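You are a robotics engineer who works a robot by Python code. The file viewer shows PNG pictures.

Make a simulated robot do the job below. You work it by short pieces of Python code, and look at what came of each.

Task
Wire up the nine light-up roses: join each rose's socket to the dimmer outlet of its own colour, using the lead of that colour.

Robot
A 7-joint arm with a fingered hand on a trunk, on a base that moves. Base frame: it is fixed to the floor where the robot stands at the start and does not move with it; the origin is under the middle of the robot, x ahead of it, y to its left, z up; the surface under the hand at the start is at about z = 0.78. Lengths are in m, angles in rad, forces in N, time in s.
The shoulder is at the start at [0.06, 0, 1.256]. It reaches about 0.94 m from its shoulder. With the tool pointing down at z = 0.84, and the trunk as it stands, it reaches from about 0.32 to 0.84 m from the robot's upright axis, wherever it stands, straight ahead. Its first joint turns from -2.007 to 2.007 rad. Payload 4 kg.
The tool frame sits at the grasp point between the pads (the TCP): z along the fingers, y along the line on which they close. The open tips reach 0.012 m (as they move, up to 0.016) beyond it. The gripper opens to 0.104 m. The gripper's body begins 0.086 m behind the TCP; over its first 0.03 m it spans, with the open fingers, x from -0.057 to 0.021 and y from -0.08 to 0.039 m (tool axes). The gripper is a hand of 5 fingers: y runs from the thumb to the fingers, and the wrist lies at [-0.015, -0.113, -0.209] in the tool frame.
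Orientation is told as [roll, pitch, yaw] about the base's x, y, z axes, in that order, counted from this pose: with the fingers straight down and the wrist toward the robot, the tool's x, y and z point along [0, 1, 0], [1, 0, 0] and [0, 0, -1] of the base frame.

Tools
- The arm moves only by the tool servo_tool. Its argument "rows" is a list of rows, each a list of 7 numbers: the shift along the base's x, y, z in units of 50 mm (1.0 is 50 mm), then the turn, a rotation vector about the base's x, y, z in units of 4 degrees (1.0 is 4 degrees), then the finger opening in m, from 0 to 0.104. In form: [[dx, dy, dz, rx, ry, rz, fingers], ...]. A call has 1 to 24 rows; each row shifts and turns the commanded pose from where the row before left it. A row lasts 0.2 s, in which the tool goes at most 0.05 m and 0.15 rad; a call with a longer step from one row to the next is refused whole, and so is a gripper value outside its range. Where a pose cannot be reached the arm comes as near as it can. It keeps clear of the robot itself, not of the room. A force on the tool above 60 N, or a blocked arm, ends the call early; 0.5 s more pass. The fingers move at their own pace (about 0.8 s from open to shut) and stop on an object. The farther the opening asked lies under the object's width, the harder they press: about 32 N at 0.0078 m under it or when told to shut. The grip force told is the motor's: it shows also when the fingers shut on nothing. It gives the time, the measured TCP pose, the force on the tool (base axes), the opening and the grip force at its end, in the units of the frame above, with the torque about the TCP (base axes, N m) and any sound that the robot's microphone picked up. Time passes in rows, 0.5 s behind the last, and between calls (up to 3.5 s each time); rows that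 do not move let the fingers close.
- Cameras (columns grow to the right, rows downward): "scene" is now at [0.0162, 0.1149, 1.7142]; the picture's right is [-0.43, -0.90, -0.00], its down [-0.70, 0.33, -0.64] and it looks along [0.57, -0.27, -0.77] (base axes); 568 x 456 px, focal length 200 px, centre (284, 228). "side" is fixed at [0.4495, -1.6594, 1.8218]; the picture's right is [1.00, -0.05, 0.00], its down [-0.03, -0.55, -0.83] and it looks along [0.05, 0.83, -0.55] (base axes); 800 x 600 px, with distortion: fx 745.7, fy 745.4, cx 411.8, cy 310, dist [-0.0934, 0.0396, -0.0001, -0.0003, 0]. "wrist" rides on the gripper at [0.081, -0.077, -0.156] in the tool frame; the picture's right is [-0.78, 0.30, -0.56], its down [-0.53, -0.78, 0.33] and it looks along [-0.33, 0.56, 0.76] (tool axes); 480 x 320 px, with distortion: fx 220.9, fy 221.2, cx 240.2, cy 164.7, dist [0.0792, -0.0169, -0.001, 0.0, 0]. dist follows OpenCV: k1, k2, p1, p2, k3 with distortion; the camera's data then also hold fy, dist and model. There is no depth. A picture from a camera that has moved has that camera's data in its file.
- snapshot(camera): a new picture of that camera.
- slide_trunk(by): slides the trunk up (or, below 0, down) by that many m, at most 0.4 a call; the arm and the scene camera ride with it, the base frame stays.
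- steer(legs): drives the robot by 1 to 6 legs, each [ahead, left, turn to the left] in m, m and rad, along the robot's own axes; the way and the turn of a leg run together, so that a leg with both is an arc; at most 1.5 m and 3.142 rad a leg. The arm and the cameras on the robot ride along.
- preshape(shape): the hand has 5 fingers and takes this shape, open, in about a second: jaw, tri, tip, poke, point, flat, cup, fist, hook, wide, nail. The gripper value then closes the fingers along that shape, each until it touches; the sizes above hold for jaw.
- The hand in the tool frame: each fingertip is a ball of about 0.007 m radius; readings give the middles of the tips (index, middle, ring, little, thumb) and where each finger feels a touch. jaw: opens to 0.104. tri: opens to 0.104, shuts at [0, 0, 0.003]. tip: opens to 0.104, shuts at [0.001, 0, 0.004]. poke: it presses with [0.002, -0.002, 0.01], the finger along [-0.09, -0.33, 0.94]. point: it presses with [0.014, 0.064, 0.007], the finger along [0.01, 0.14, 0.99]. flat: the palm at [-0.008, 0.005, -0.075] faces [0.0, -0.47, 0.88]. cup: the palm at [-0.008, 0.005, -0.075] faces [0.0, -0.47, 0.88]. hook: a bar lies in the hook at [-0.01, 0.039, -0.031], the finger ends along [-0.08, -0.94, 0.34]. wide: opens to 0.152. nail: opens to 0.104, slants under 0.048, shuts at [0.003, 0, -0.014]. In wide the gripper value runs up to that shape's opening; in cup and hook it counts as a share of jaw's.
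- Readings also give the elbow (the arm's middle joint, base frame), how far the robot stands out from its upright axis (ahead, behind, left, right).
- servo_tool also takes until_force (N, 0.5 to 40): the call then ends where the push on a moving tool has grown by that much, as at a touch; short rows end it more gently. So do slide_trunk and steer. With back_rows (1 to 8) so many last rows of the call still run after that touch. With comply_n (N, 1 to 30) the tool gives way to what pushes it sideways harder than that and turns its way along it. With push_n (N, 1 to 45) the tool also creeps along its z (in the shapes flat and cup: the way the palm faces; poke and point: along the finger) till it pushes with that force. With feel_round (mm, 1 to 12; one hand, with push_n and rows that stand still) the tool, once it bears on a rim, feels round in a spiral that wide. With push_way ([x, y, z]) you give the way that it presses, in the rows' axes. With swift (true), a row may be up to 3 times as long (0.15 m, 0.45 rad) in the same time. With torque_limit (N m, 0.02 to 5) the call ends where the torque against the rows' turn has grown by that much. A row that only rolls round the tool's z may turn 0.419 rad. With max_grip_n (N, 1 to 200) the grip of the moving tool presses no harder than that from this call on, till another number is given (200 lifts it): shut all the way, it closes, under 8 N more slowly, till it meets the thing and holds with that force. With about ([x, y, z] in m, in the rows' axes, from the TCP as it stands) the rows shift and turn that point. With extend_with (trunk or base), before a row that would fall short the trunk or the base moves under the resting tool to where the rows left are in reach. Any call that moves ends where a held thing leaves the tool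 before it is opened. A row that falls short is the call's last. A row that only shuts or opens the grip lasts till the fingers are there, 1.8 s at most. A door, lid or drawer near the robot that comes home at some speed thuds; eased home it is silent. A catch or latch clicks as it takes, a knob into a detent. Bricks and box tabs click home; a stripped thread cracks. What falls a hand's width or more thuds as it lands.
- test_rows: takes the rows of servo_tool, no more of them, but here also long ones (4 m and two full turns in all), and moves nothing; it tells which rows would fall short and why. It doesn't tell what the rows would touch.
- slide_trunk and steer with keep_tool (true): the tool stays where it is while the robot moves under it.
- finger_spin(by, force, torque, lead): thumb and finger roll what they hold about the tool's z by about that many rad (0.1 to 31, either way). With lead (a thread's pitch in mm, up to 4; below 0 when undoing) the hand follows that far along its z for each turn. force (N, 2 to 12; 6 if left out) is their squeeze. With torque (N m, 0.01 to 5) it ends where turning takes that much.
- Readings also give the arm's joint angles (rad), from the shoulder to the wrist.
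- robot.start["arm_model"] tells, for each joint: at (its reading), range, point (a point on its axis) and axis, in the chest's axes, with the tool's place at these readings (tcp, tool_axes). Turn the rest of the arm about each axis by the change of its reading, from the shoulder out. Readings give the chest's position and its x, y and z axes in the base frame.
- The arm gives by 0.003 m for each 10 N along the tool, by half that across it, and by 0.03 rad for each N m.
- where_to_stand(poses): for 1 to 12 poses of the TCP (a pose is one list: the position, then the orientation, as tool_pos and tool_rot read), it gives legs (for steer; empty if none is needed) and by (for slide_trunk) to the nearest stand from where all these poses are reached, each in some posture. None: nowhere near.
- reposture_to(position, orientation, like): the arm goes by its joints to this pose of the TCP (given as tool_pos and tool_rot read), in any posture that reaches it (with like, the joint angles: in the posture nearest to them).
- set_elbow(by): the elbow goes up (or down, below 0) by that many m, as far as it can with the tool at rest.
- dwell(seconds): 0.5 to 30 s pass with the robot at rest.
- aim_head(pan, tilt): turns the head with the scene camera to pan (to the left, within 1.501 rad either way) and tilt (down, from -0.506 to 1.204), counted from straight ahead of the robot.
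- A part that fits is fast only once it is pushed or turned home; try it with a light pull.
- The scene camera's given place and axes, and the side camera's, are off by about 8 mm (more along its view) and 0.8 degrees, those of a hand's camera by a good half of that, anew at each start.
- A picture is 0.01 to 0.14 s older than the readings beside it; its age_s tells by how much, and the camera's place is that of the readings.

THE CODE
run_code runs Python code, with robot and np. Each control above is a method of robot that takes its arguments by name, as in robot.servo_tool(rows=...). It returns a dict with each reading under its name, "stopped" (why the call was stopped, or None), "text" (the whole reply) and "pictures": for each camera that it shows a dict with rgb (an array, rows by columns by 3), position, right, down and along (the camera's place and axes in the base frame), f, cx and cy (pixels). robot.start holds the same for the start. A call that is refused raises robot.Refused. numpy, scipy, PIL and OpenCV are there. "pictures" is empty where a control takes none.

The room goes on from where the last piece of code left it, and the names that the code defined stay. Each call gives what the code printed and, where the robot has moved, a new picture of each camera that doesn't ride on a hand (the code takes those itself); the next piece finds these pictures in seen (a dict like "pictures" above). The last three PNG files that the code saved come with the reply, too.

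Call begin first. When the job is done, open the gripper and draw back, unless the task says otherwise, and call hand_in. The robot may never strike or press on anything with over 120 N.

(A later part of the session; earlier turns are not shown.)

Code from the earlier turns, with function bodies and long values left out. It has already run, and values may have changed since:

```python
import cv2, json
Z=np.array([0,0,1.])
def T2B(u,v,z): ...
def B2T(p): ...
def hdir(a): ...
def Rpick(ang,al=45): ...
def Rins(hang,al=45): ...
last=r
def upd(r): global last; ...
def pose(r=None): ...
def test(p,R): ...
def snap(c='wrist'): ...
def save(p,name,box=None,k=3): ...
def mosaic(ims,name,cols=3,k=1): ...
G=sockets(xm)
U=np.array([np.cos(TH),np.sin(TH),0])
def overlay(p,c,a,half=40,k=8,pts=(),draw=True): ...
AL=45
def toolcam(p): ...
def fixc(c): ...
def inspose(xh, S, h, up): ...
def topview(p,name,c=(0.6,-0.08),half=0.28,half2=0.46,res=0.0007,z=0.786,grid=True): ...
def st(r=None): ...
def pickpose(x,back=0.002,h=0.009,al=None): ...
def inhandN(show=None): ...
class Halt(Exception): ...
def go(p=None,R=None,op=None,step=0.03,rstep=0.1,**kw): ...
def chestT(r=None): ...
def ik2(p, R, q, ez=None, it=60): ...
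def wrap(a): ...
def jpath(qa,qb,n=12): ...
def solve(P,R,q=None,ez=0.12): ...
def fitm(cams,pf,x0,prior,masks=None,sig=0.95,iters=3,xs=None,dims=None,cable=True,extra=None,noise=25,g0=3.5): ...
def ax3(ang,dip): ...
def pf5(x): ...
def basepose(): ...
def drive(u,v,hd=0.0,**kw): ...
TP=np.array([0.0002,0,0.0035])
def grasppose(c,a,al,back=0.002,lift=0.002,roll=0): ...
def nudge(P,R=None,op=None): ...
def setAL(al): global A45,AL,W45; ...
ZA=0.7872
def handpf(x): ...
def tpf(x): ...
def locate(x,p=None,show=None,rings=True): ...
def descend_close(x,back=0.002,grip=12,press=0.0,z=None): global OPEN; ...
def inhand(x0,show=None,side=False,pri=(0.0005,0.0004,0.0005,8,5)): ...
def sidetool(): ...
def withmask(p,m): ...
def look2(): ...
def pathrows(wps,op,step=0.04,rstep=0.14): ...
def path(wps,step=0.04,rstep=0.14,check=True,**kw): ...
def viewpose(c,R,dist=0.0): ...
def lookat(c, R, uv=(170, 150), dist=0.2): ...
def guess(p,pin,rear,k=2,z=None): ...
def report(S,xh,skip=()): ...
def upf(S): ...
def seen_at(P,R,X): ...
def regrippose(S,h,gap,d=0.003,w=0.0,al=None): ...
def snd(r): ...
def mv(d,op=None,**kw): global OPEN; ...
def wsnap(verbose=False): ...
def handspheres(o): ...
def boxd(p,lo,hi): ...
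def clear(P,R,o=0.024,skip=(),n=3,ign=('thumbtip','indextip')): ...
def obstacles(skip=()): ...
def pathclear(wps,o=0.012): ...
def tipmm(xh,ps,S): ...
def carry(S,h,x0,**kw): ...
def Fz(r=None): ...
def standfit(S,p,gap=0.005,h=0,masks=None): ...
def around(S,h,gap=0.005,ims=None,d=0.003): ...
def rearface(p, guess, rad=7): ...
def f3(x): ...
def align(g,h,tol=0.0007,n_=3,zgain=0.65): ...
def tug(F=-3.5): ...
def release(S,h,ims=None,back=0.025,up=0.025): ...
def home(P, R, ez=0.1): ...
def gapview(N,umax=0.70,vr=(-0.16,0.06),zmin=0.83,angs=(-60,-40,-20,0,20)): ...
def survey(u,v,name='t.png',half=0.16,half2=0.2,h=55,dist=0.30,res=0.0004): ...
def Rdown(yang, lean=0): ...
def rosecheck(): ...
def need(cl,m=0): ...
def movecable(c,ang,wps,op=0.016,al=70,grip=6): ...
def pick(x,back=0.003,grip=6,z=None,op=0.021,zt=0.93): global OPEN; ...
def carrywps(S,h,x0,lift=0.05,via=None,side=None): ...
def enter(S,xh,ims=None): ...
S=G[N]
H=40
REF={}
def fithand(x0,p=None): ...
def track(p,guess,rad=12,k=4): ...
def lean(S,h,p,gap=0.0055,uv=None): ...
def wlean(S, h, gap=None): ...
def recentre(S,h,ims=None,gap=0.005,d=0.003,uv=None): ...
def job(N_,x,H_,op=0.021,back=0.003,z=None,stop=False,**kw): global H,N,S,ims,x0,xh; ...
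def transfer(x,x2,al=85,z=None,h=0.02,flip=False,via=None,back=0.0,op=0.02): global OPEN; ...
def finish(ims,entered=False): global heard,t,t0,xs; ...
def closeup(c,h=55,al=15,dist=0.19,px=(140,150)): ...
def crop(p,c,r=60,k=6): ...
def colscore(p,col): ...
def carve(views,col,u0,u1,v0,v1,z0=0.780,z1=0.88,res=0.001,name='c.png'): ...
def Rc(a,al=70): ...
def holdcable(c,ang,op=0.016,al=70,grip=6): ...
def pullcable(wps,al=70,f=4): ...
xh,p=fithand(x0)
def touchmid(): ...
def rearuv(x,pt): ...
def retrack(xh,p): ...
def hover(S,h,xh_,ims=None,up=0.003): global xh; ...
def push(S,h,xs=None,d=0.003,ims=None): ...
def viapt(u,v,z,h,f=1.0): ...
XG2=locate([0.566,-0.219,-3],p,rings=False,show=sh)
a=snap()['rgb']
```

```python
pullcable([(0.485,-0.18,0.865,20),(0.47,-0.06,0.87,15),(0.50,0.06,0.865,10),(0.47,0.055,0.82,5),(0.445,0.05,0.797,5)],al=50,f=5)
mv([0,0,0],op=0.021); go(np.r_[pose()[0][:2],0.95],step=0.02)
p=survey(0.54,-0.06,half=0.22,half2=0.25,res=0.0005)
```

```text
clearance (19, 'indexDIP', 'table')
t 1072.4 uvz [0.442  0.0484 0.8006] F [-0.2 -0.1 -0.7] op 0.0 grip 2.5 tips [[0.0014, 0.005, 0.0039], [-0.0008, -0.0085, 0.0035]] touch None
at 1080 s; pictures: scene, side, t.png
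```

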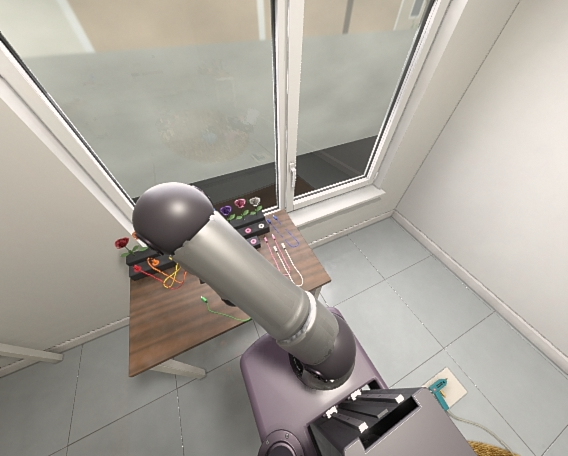

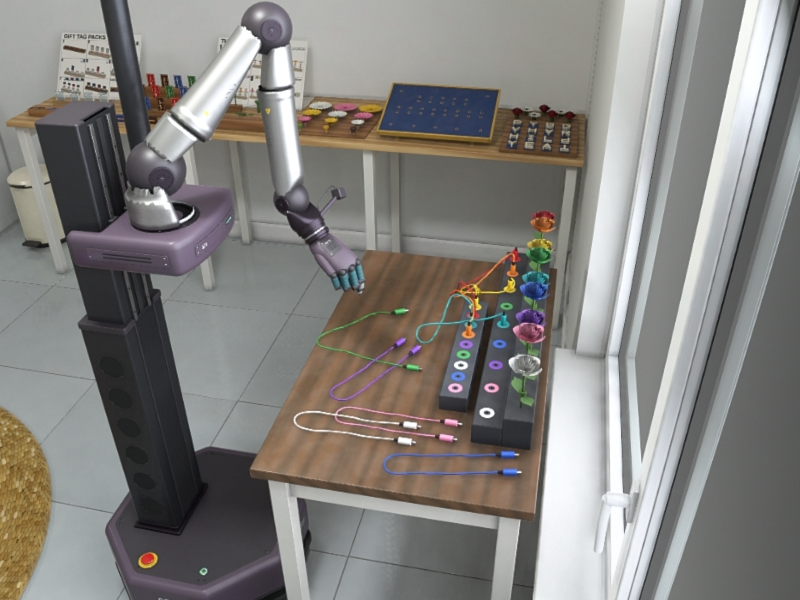

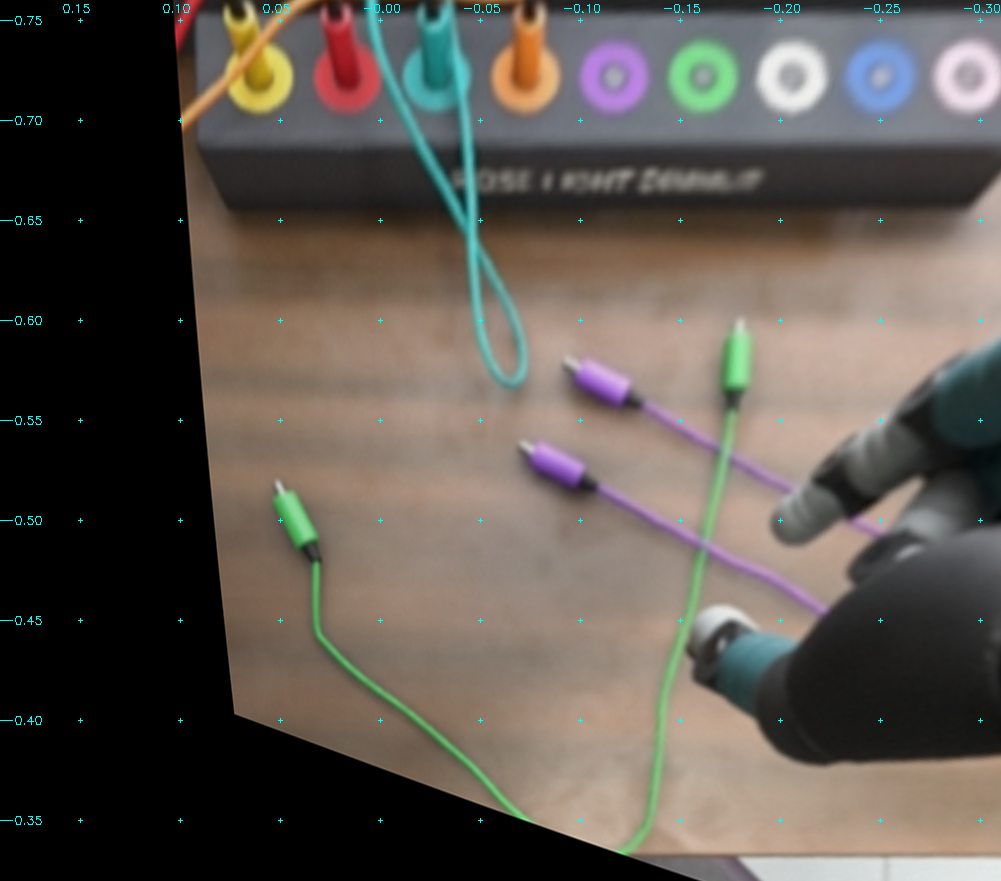

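```python
XP1=locate([0.570,-0.112,62],p,rings=False); XP2=locate([0.528,-0.089,60],p,rings=False)
XG1=locate([0.579,-0.178,-5],p,rings=False); XG2=locate([0.499,0.042,26],p,rings=False)
for al in (35,45,55):
    P,R=grasppose(*tpf(XP2),al,back=0.003,lift=0.001)
    q,e=solve(P,R); print(al,q.round(2),round(e,4),clear(P,R,0.021,n=2)); print('  ',test(P+Z*0.03,R)[:200])
print([j['range'] for j in robot.start['arm_model']['joints']] if 'joints' in robot.start['arm_model'] else robot.start['arm_model'].keys())
```

```text
located [ 0.5681 -0.1107 62.1064] [ 0.5661 -0.1106 62.4346] 6.9
located [ 0.527  -0.0886 63.4323] [ 0.5247 -0.0878 63.7108] 7.6
located [ 0.5773 -0.178  -3.0605] [ 0.577  -0.1775 -6.0347] 4.6
located [ 0.4995  0.0421 27.9127] [ 0.499   0.042  25.7269] 7.3
35 [ 0.05  1.59 -0.06  1.17 -2.02 -1.29 -0.82] 0.0 [(8, 'indexDIP', 'table'), (12, 'thumbIP', 'table')]
   every row is in reach
fingertips at the last pose, as now bent (base frame): [[0.471, -0.209, 0.819], [0.464, -0.251, 0.856], [0.467, -0.252, 0.874], [0.469, -0.252, 0.887], [0.498, -0.234, 0.82]]
45 [-0.01  1.53 -0.07  1.21 -2.08 -1.21 -0.65] 0.0 [(10, 'indexDIP', 'table'), (15, 'thumbIP', 'table')]
   every row is in reach
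fingertips at the last pose, as now bent (base frame): [[0.471, -0.21, 0.819], [0.468, -0.247, 0.861], [0.474, -0.245, 0.879], [0.477, -0.243, 0.891], [0.498, -0.234, 0.819]]
55 [-0.06  1.48 -0.07  1.21 -2.19 -1.14 -0.44] 0.0 [(11, 'indexDIP', 'table'), (17, 'thumbIP', 'table')]
   every row is in reach
fingertips at the last pose, as now bent (base frame): [[0.472, -0.209, 0.819], [0.474, -0.24, 0.866], [0.482, -0.236, 0.882], [0.486, -0.232, 0.893], [0.499, -0.234, 0.82]]
dict_keys(['at', 'range', 'point', 'axis', 'slides', 'tcp', 'tool_axes'])
at 1080 s; pictures: scene, side
```

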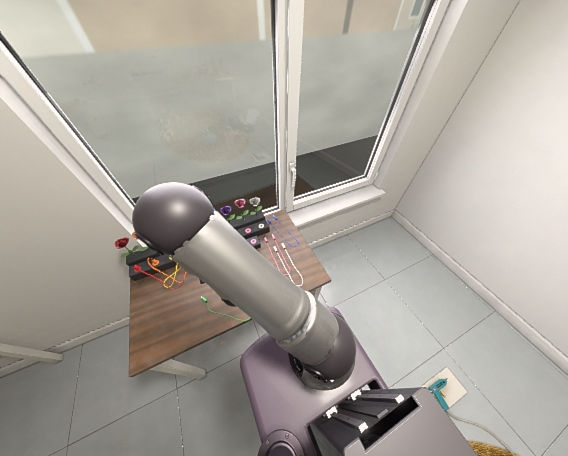

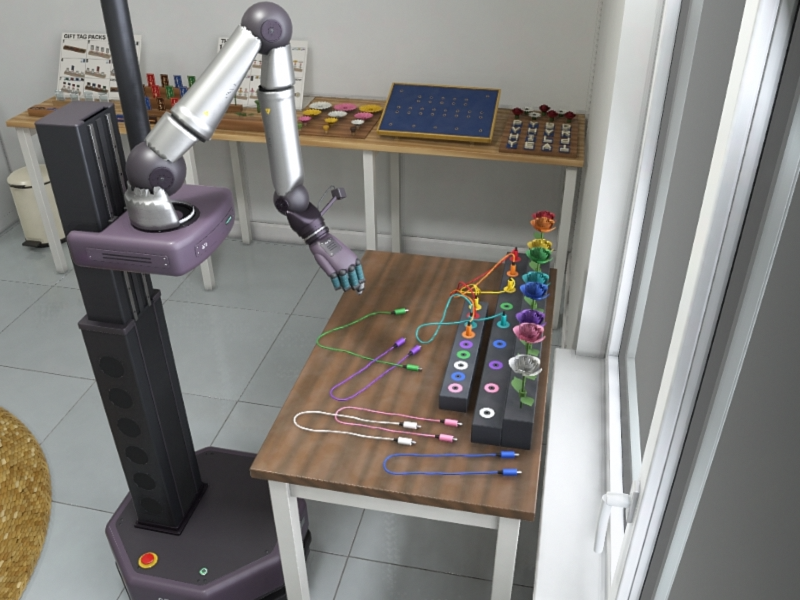

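```python
go(T2B(0.54,-0.10,0.95),Rpick(55,40),rstep=0.14,step=0.045)
transfer([0.526,-0.088,62],[0.585,-0.255,5],al=38,h=0.05,via=T2B(0.56,-0.17,0),back=0.003,op=0.021)
go(np.r_[pose()[0][:2],0.95])
p=survey(0.55,-0.17,half=0.2,half2=0.23,res=0.0005)
```

```text
pose error [0.0037 0.0078]
clearance (10, 'indexDIP', 'table')
clearance (10, 'indexDIP', 'table')
clearance (25, 'indexDIP', 'table')
STOPPED: stopped in row 13: the force on the tool changed by as much as was asked; the commanded pose now lies on the row's line, as far along as the tool got
t 1092.1 uvz [ 0.5231 -0.0944  0.7897] F [0.6 0.4 0.3] op 0.0213 grip 0.1 tips [[0.0003, 0.0171, 0.004], [0.0003, -0.018, 0.0033]] touch [None, None, None, None, [0.0032, -0.0228, 0.0119]] 
clearance (11, 'indexDIP', 'table')
t 1093.0 uvz [ 0.521  -0.093   0.7905] F [-0.2  0.2  1. ] op 0.0043 grip 4.9 tips [[0.0016, 0.0105, 0.0048], [0.0, -0.0133, 0.0033]] touch [[0.002, 0.0085, 0.0081], None, None, None, [0.0005, -0.0079, 0.0052]] 
t 1097.5 uvz [ 0.5806 -0.2576  0.7916] F [ 0.3 -0.1  0.3] op 0.0077 grip 3.1 tips [[0.0002, 0.0102, 0.0041], [0.0, -0.0133, 0.0033]] touch [[0.0011, 0.0045, 0.003], None, None, None, [0.0008, -0.0078, 0.0038]] 
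Traceback (most recent call last):
  File "code119", line 4, in <module>
    p=survey(0.55,-0.17,half=0.2,half2=0.23,res=0.0005)
  File "code68", line 7, in survey
    go(P,R,rstep=0.14,step=0.045); p=wsnap()[0]; topview(p,name,(u,v),half,half2,res,z=ZA); return p
    ~~^^^^^^^^^^^^^^^^^^^^^^^^^^^
  File "code23", line 6, in go
    if not t.startswith('every row'): raise Halt(t.split('\n')[0])
                                      ^^^^^^^^^^^^^^^^^^^^^^^^^^^^
Halt: would fall short: row 8, 9, 10, 11, 12, 13 (row 8: joint 5 at its end (1 is at the shoulder); short by 0.009 m and 0.157 rad; another posture of the arm reaches the last pose; with extend_with the robot looks for a place from which the rows are in reach)
at 1101 s; pictures: scene, side
```

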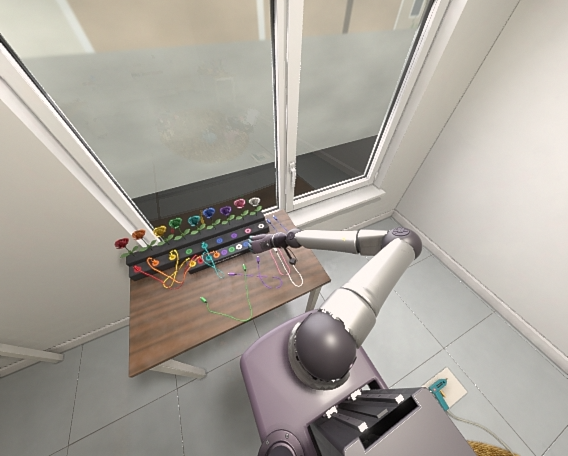

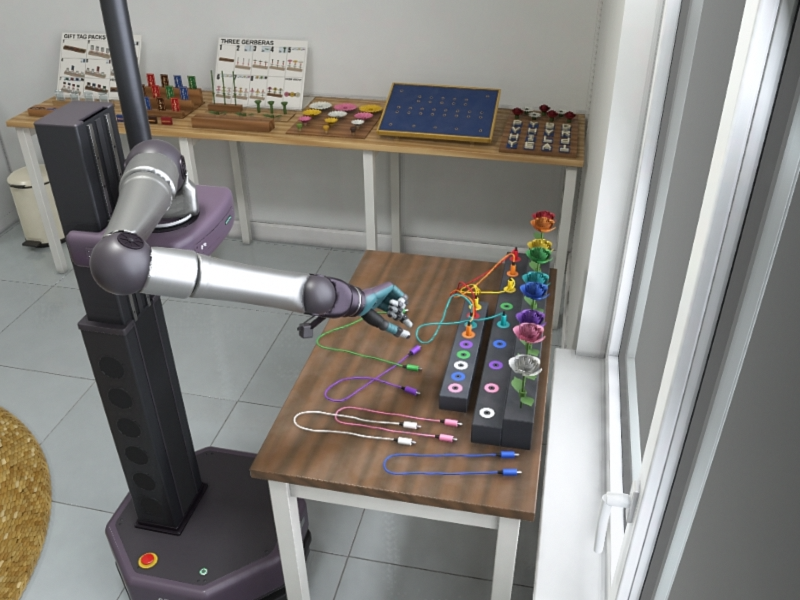

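```python
print(last['joint angles'],last['elbow'] if 'elbow' in last else '')
go(T2B(0.56,-0.25,1.0))
home(T2B(0.52,-0.25,1.0),Rins(55,15))
p=survey(0.55,-0.17,half=0.2,half2=0.23,res=0.0005)
```

```text
[1.241, 1.618, 1.089, 1.862, 2.47, -0.166, 0.836] [0.0354, -0.6122, 1.241]
reposture [ 0.98  1.28  1.2   2.2   0.83 -1.14 -0.93] 0.0 (165, 'indexPIP', 'table')
None [0.965, 1.26, 1.185, 2.197, 0.84, -1.122, -0.915]
at 1107 s; pictures: scene, side, t.png
```

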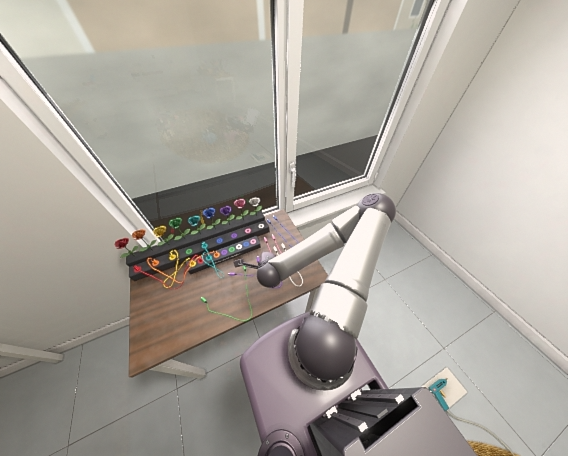

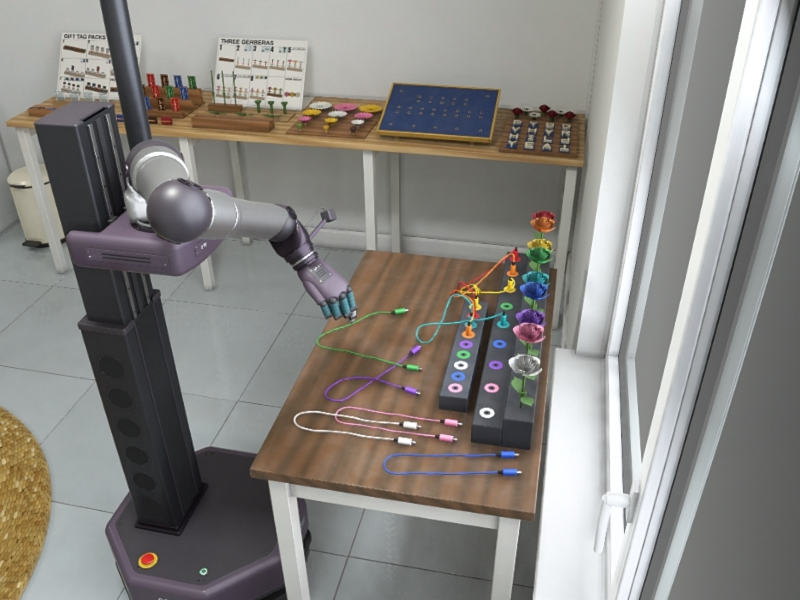

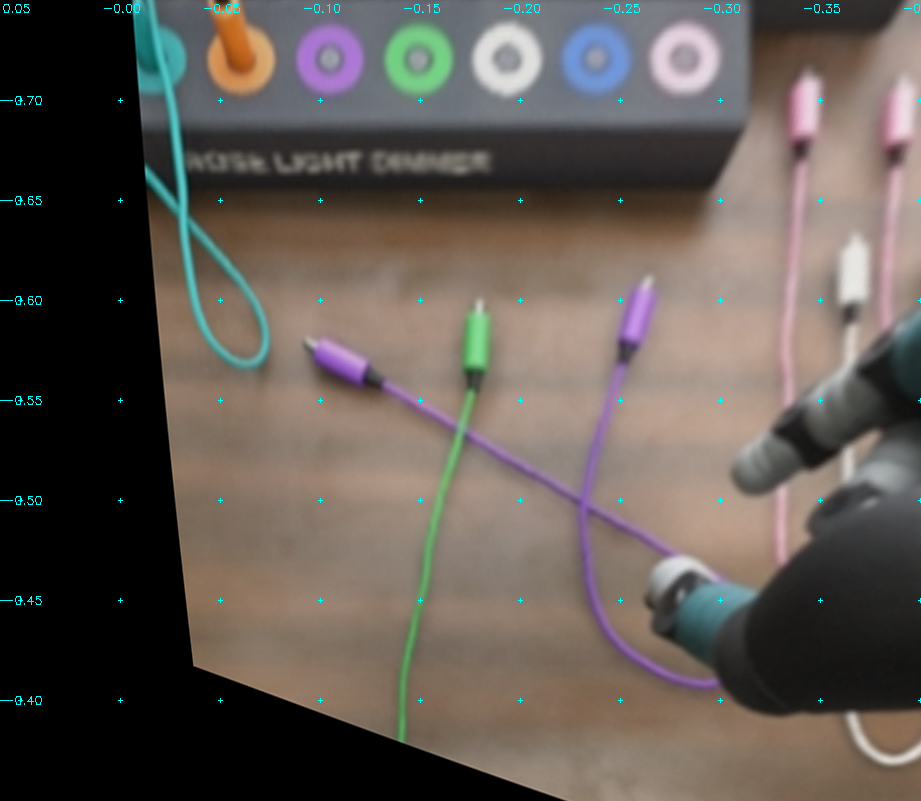

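```python
def carrywps(S,h,x0,lift=0.05,via=None,side=None,zs=0.905,umax=0.70):
    side=-hdir(h)*0.036 if side is None else side
    P,R=inspose(x0,S+side,h,0.018); p0,Ra=pose()
    mid=B2T(P).copy(); mid[0]=min(mid[0],umax); mid[2]=zs
    wps=[(p0+Z*0.015,None,0.008),(p0+Z*max(lift,0.86-p0[2]),None,0.025)]
    if via is not None: wps+=via
    return wps+[(T2B(*mid),R,0.035),(P,R,0.025)]
XP1=locate([0.568,-0.111,62],p,rings=False); XP2=locate([0.592,-0.259,-20],p,rings=False)
XG1=locate([0.579,-0.178,-5],p,rings=False)
r=upd(robot.set_elbow(by=0.25)); print(r['joint angles'],r['elbow'])
drive(0.075,-0.17)
Sg=G[('r','green')]
for h in (35,45,50,55,60):
    x_=[0.002,0.001,0.003,38,0]
    P,R=inspose(x_,Sg-hdir(h)*0.036,h,0.018)
    print(h, clear(*inspose(x_,Sg,h,-0.010),0.02),clear(P,R,0.01,n=1),clear(np.r_[P[:2],0.93],R,0.01,n=1),solve(*inspose(x_,Sg,h,-0.010))[1].round(4))
```

```text
located [ 0.5684 -0.1111 62.8361] [ 0.5671 -0.1108 62.0241] 7.9
located [  0.5914  -0.2583 -16.6938] [  0.5895  -0.2574 -17.2486] 3.4
located [ 0.5778 -0.178  -3.7145] [ 0.5769 -0.1779 -4.9453] 4.3
[0.169, 0.831, 0.267, 2.382, 0.475, -0.817, 0.183] [0.2419, -0.3666, 1.4898]
base (array([ 0.0736, -0.1718]), np.float64(-0.0003412135374559755)) None
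35 [(5, 'littletip', 'd-red'), (7, 'indextip', 'rosefront'), (8, 'thumbtip', 'rosefront')] [(16, 'little', 'd-teal')] [(47, 'indexDIP', 'roses')] 0.0
45 [(7, 'indextip', 'rosefront'), (8, 'thumbtip', 'rosefront'), (11, 'littletip', 'd-red')] [(16, 'little', 'd-teal')] [(36, 'indexPIP', 'roses')] 0.0
50 [(7, 'indextip', 'rosefront'), (8, 'thumbtip', 'rosefront'), (10, 'ring', 'r-teal')] [(19, 'mid', 'r-teal')] [(31, 'indexPIP', 'roses')] 0.0
55 [(7, 'indextip', 'rosefront'), (8, 'thumbtip', 'rosefront'), (9, 'ring', 'r-teal')] [(17, 'mid', 'r-teal')] [(25, 'indexPIP', 'roses')] 0.0
60 [(6, 'little', 'r-teal'), (7, 'indextip', 'rosefront'), (8, 'thumbtip', 'rosefront')] [(13, 'ring', 'r-teal')] [(19, 'indexPIP', 'roses')] 0.0
at 1110 s; pictures: scene, side
```

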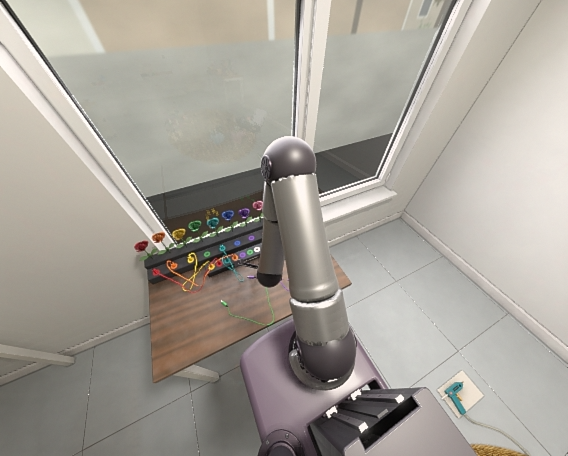

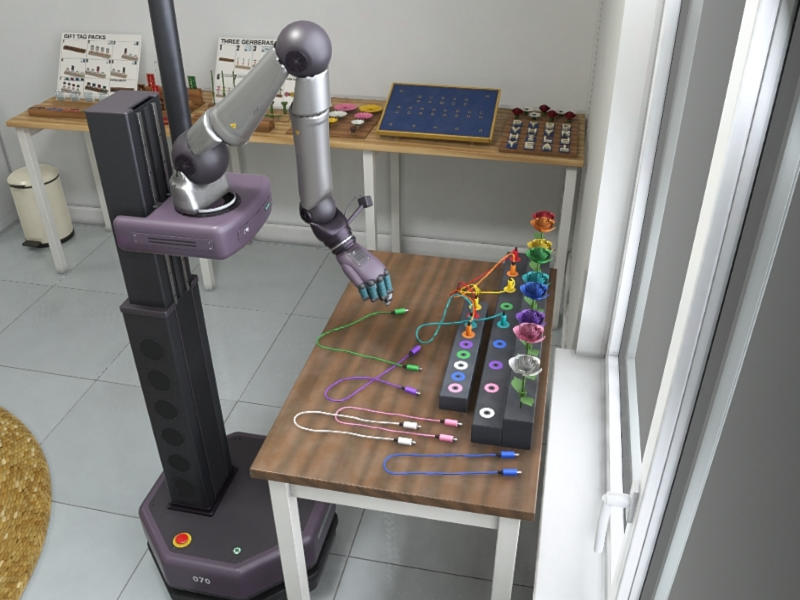

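```python
job(('r','green'),XG1,48,via=[(T2B(0.58,-0.10,0.925),Rins(40,AL),0.035),(T2B(0.66,-0.01,0.94),Rins(48,AL),0.035)],zs=0.935,umax=0.745)
```

```text
clearance (7, 'indextip', 'rosefront')
clearance (8, 'indexDIP', 'table')
clearance (28, 'indexDIP', 'table')
STOPPED: stopped in row 10: the force on the tool changed by as much as was asked; the commanded pose now lies on the row's line, as far along as the tool got
t 1119.7 uvz [ 0.5707 -0.1759  0.7905] F [ 0.1 -0.2  0.2] op 0.0207 grip 0.0 tips [[-0.0001, 0.0183, 0.0042], [-0.0002, -0.0182, 0.0032]] touch None 
t 1121.0 uvz [ 0.5711 -0.1759  0.791 ] F [-0.   0.8  2.5] op 0.0043 grip 6.1 tips [[0.0013, 0.0106, 0.0058], [0.0002, -0.0125, 0.0027]] touch [[0.0018, 0.0084, 0.0067], None, None, None, [0.0017, -0.0074, 0.0048]] 
at the pick w,y,d [ 0.0016 -0.0015  0.0031]
clearance (16, 'indexDIP', 'table')
t 1129.0 uvz [0.7376 0.0228 0.8753] F [-0.4 -1.  -0.1] op 0.0 grip 3.4 tips [[0.0012, 0.0085, 0.0054], [-0.0013, -0.0139, 0.0037]] touch [[0.0007, 0.0037, 0.0045], None, None, None, [0.0008, -0.0084, 0.005]] 
in hand [-0.0005 -0.0087  0.0031 40.3611  0.0216] 10.5
Traceback (most recent call last):
  File "code122", line 1, in <module>
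    job(('r','green'),XG1,48,via=[(T2B(0.58,-0.10,0.925),Rins(40,AL),0.035),(T2B(0.66,-0.01,0.94),Rins(48,AL),0.035)],zs=0.935,umax=0.745)
    ~~~^^^^^^^^^^^^^^^^^^^^^^^^^^^^^^^^^^^^^^^^^^^^^^^^^^^^^^^^^^^^^^^^^^^^^^^^^^^^^^^^^^^^^^^^^^^^^^^^^^^^^^^^^^^^^^^^^^^^^^^^^^^^^^^^^^^
  File "code83", line 25, in job
    if abs(xh[3]-AL)>9 or xh[0]>0.0038 or abs(xh[1]-0.001)>0.003: ims.append(im[1]); raise Halt('odd pose in the hand')
                                                                                     ^^^^^^^^^^^^^^^^^^^^^^^^^^^^^^^^^^
Halt: odd pose in the hand
at 1129 s; pictures: scene, side, m.png
```

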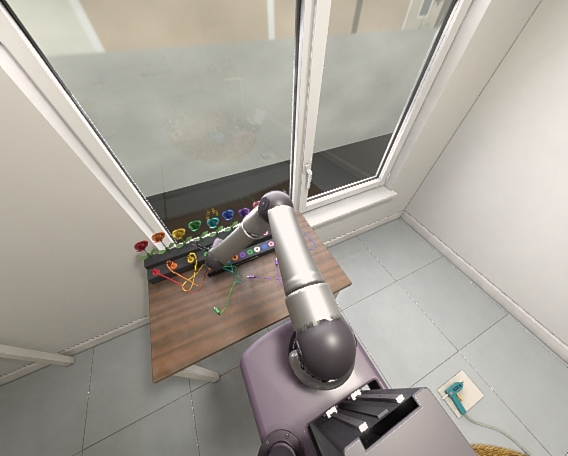

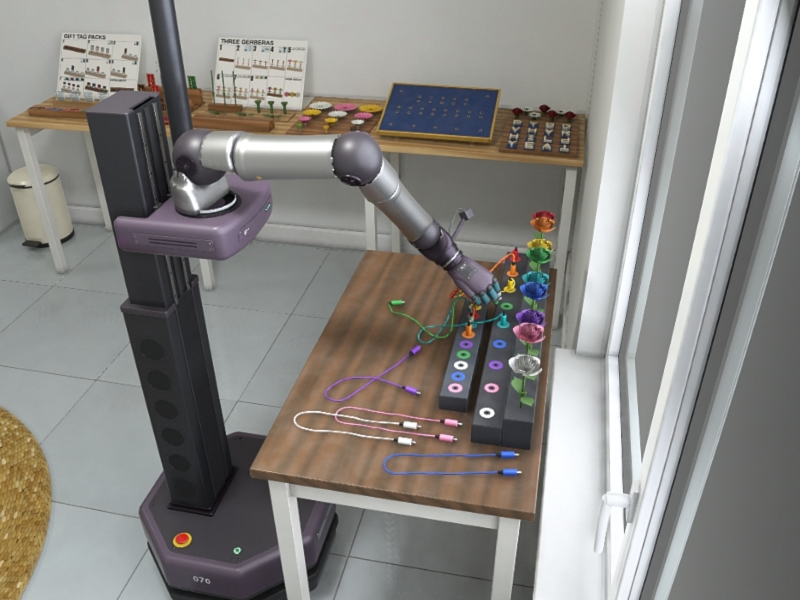

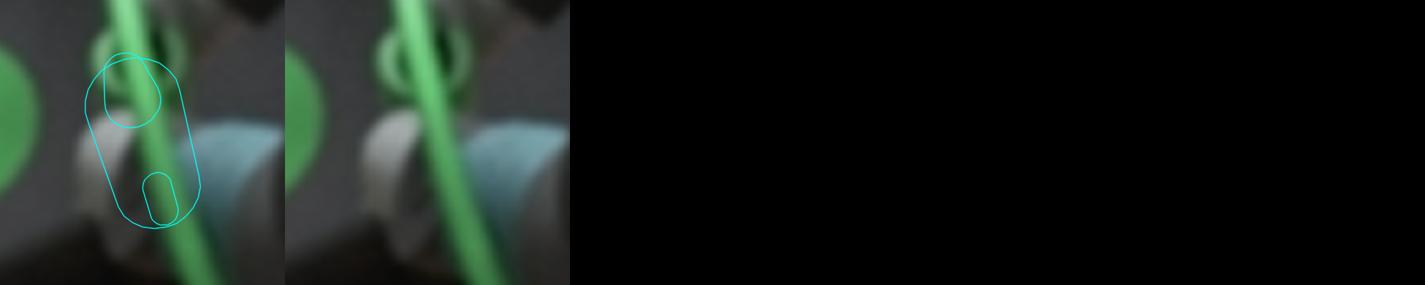

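```python
p=toolcam(snap()); st()
uv0=rearuv(xh,p)+np.array([1.3,-7.0])
from scipy.optimize import least_squares
def fitrear(p,uv,w,d,y0=None):
    f=lambda q:np.array([w,q[0]*1e-3,d,q[1],0.0])
    return f(least_squares(lambda q:rearuv(f(q),p)-uv,[0.,35.]).x)
xa=fitrear(p,uv0,0.0012,0.003); print(xa,touchmid())
mosaic([overlay(p,*handpf(xa),26,10),overlay(p,*handpf(xa),26,10,draw=False),cv2.resize(p['rgb'],None,fx=1.62,fy=1.62)[:,130:650]],'m.png',3)
```

```text
t 1129.0 uvz [0.7376 0.0228 0.8753] F [-0.4 -1.  -0.1] op 0.0 grip 3.4 tips [[0.0012, 0.0085, 0.0054], [-0.0013, -0.0139, 0.0037]] touch [[0.0007, 0.0037, 0.0045], None, None, None, [0.0008, -0.0084, 0.005]] 
[ 0.0012 -0.0027  0.003  36.3202  0.    ] -0.0023499999999999997
at 1129 s; pictures: m.png
```

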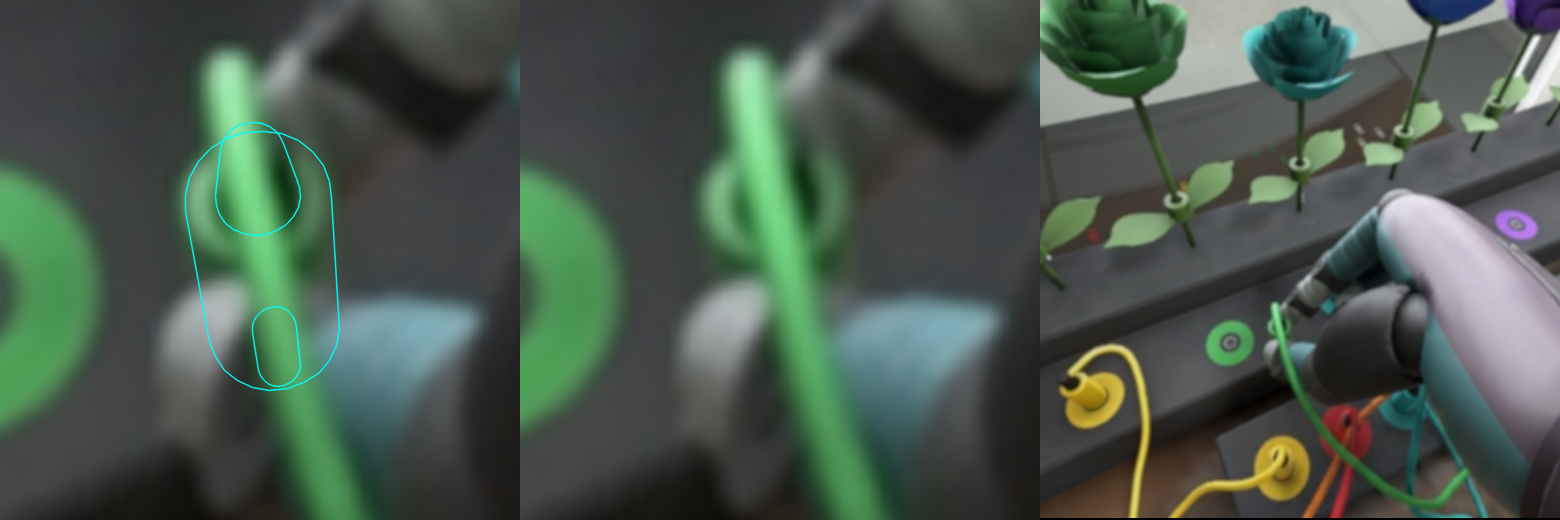

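```python
xh=xa.copy(); xh[3]=36.8
REF['im']=p['rgb'].astype(np.float32); REF['uv']=rearuv(xh,p)
ims=[]
try:
    hover(S,H,xh,ims); finish(ims)
finally: mosaic(ims,'m.png',5,k=0.72)
```

```text
tracked: y -3.7 mm (touch mid -2.1), angle 39.6, match 0.90
   hover 1 rings; tip [-0.9  1.   3.3] readings [-1.3  0.5  3.6]
   tracked: y -3.2 mm (touch mid -2.1), angle 38.2, match 0.94
   hover 1 rings; tip [-0.2  0.6  2.8] readings [0.2 1.1 2.8]
t 1130.7 uvz [0.7648 0.0492 0.8613] F [-0.3 -0.5  1.3] op 0.0 grip 3.2 tips [[0.0012, 0.0085, 0.0054], [-0.0013, -0.0139, 0.0037]] touch [[0.0005, 0.004, 0.0048], None, None, None, [0.0005, -0.0082, 0.0051]] 
   touch  tip [-0.4  1.   1.7] F [-0.4  0.9  0.1] grip 3.6 []
   4N     tip [ 0.2 -0.1 -0.3] F [-0.7  0.   2.3] grip 6.4 []
   6.5N   tip [-0.6  1.1  0.2] F [-0.6  0.1  5.1] grip 8.0 []
Traceback (most recent call last):
  File "code124", line 5, in <module>
    hover(S,H,xh,ims); finish(ims)
                       ~~~~~~^^^^^
  File "code90", line 5, in finish
    if not (t[2]<-5 and t0[2]-t[2]>3): raise Halt('entry unsure')
                                       ^^^^^^^^^^^^^^^^^^^^^^^^^^
Halt: entry unsure
at 1135 s; pictures: scene, side, m.png
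```

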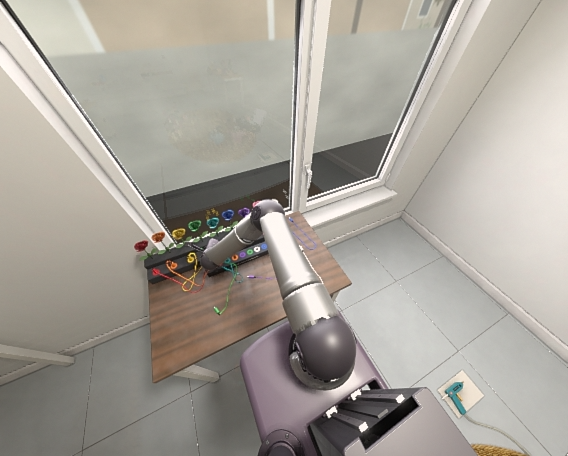

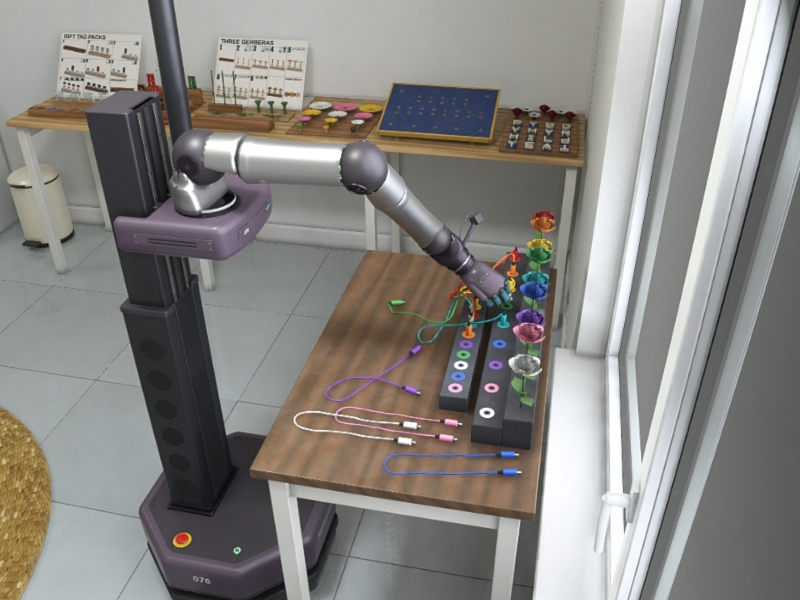

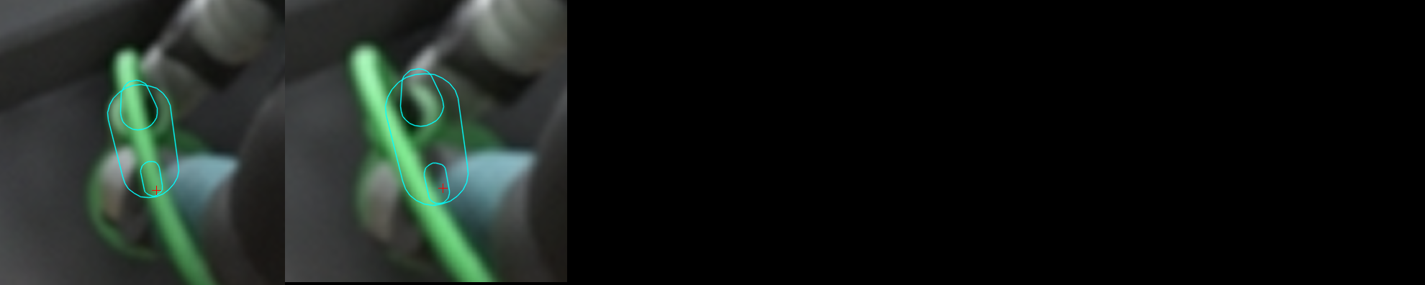

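```python
st(); pl=toolcam(snap())
mv(Z*0.012); st()
p=toolcam(snap()); s=snap('side')
mosaic([overlay(pl,*handpf(xh),26,10,draw=False),overlay(p,*handpf(xh),26,10),overlay(p,*handpf(xh),26,10,draw=False)],'m.png',3)
save(p,'w.png')
print(touchmid())
```

```text
t 1135.2 uvz [0.7638 0.0481 0.8588] F [-0.6  0.1  5.1] op 0.0 grip 8.0 tips [[0.0019, 0.0056, 0.004], [0.0, -0.015, 0.0051]] touch [[0.0029, 0.0011, 0.005], None, None, None, [0.0008, -0.0104, 0.0069]] 
t 1136.1 uvz [0.764  0.0482 0.8664] F [-0.6  0.9 -0.7] op 0.0 grip 3.6 tips [[0.0006, 0.0046, 0.004], [-0.0023, -0.0144, 0.005]] touch [[0.0015, 0.0011, 0.006], None, None, None, [0.0006, -0.0099, 0.0046]] 
-0.0044
at 1136 s; pictures: scene, side, m.png, w.png
```

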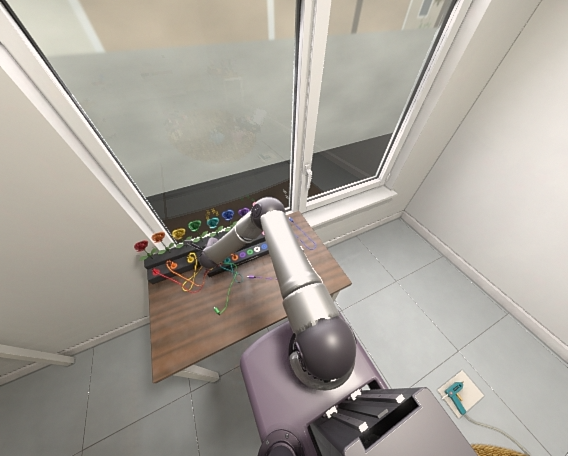

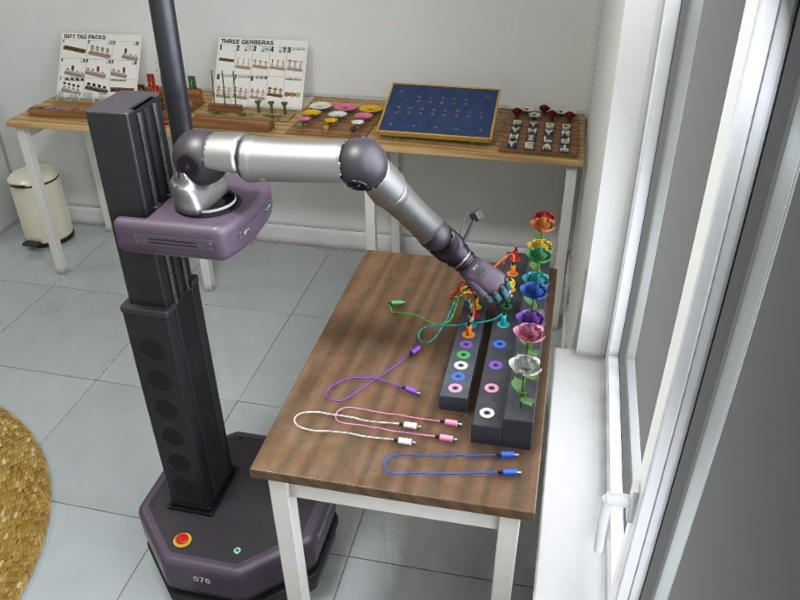

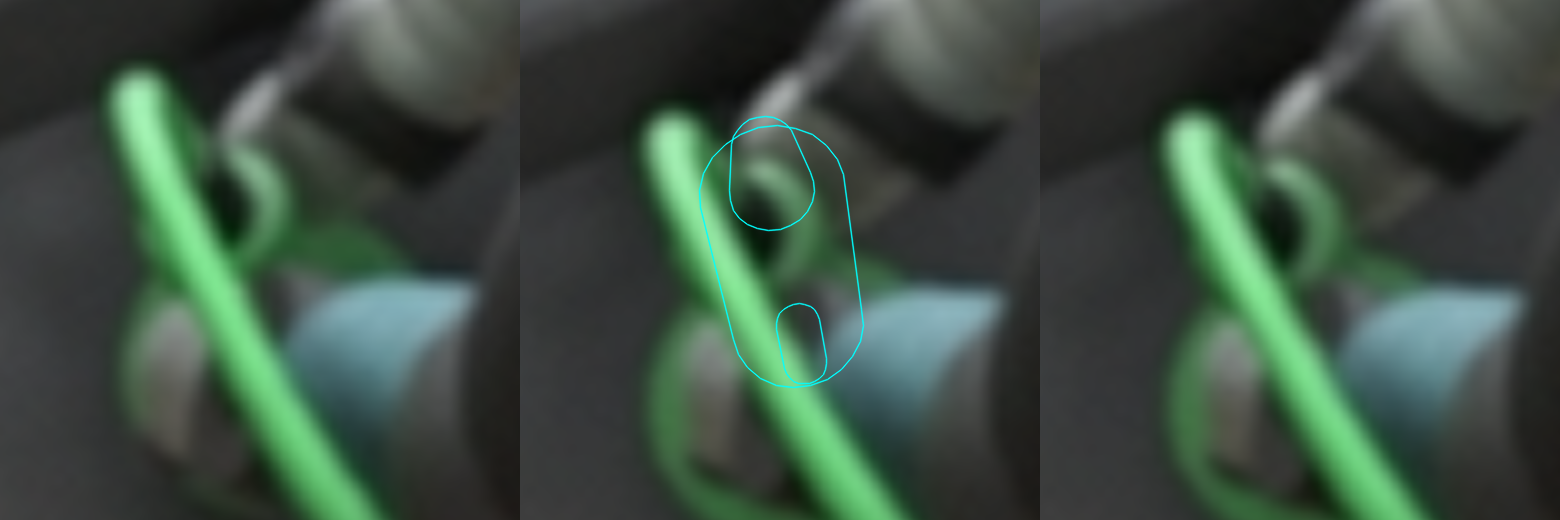

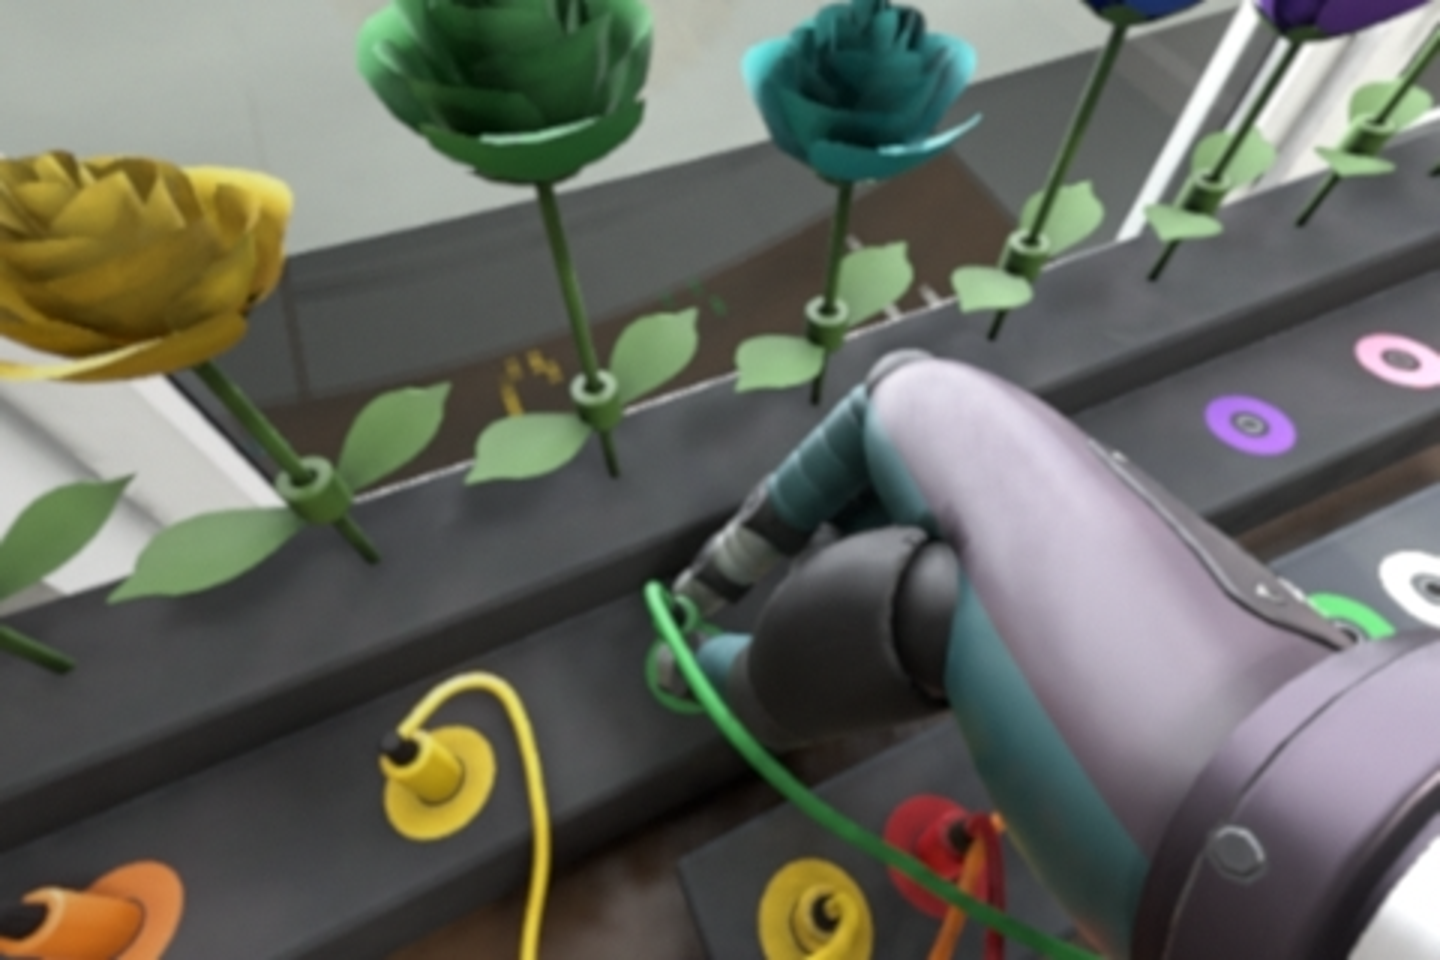

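```python
uv0=rearuv(xh,p)+np.array([-2.8,3.0])
xa=fitrear(p,uv0,0.0016,0.003); print(xa,touchmid())
for h in (30,40,48,55,62,70):
    print(h,clear(*inspose(xa,S,h,-0.008),0.01))
mosaic([overlay(p,*handpf(xa),26,10),overlay(p,*handpf(xa),26,10,draw=False)],'m.png',2)
```

```text
[ 0.0016 -0.0064  0.003  43.3241  0.    ] -0.0044
30 [(4, 'littletip', 'd-red'), (9, 'indextip', 'rosefront'), (10, 'thumbtip', 'rosefront')]
40 [(9, 'indextip', 'rosefront'), (10, 'ring', 'r-teal'), (10, 'thumbtip', 'rosefront')]
48 [(5, 'ring', 'r-teal'), (9, 'indextip', 'rosefront'), (10, 'little', 'rosefront')]
55 [(4, 'ring', 'r-teal'), (5, 'little', 'r-teal'), (9, 'indextip', 'rosefront')]
62 [(-4, 'little', 'r-teal'), (5, 'ring', 'r-teal'), (7, 'indexDIP', 'roseback')]
70 [(-9, 'little', 'r-teal'), (4, 'indexDIP', 'roseback'), (4, 'mid', 'roseback')]
at 1136 s; pictures: m.png
```

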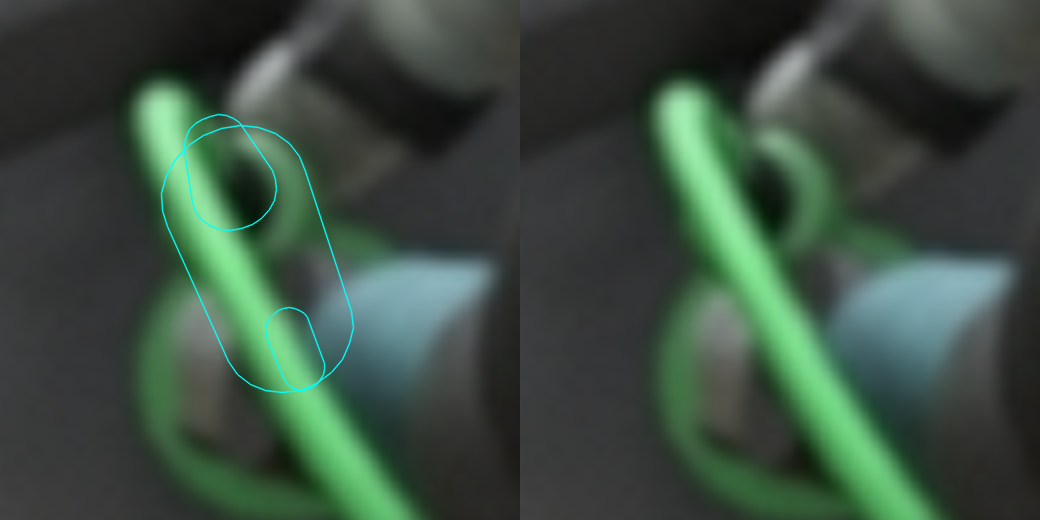

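```python
def laydown(u,v,ang,al=42,via=()):
    R=Rpick(ang,al); P=T2B(u,v,ZA+0.0025)-R@TP; p0,Ra=pose()
    w=[(np.r_[p0[:2]-U[:2]*0.02,0.93],None,0.025)]+list(via)+[(np.r_[P[:2],0.88],R,0.035),(P+Z*0.012,R,0.02)]
    need(pathclear(w),3); path(w)
    go(P,R,step=0.003,until_force=1.5); st()
    mv([0,0,0],op=0.022); go(np.r_[pose()[0][:2],0.95],step=0.025)
laydown(0.55,0.16,0,al=45,via=[(T2B(0.64,0.09,0.935),Rins(35,AL),0.035)])
p=survey(0.57,0.06,half=0.2,half2=0.23,res=0.0005); save(p,'w.png')
```

```text
clearance (15, 'ring', 'r-teal')
STOPPED: stopped in row 5: the force on the tool changed by as much as was asked; the commanded pose now lies on the row's line, as far along as the tool got
t 1145.3 uvz [0.548  0.1607 0.7924] F [-0.8  0.3  0.1] op 0.0 grip 3.4 tips [[0.0016, 0.0078, 0.0056], [-0.0033, -0.0125, 0.0038]] touch [[0.0021, 0.0028, 0.0064], None, None, None, [-0.0006, -0.0081, 0.0048]]
at 1153 s; pictures: scene, side, t.png, w.png
```

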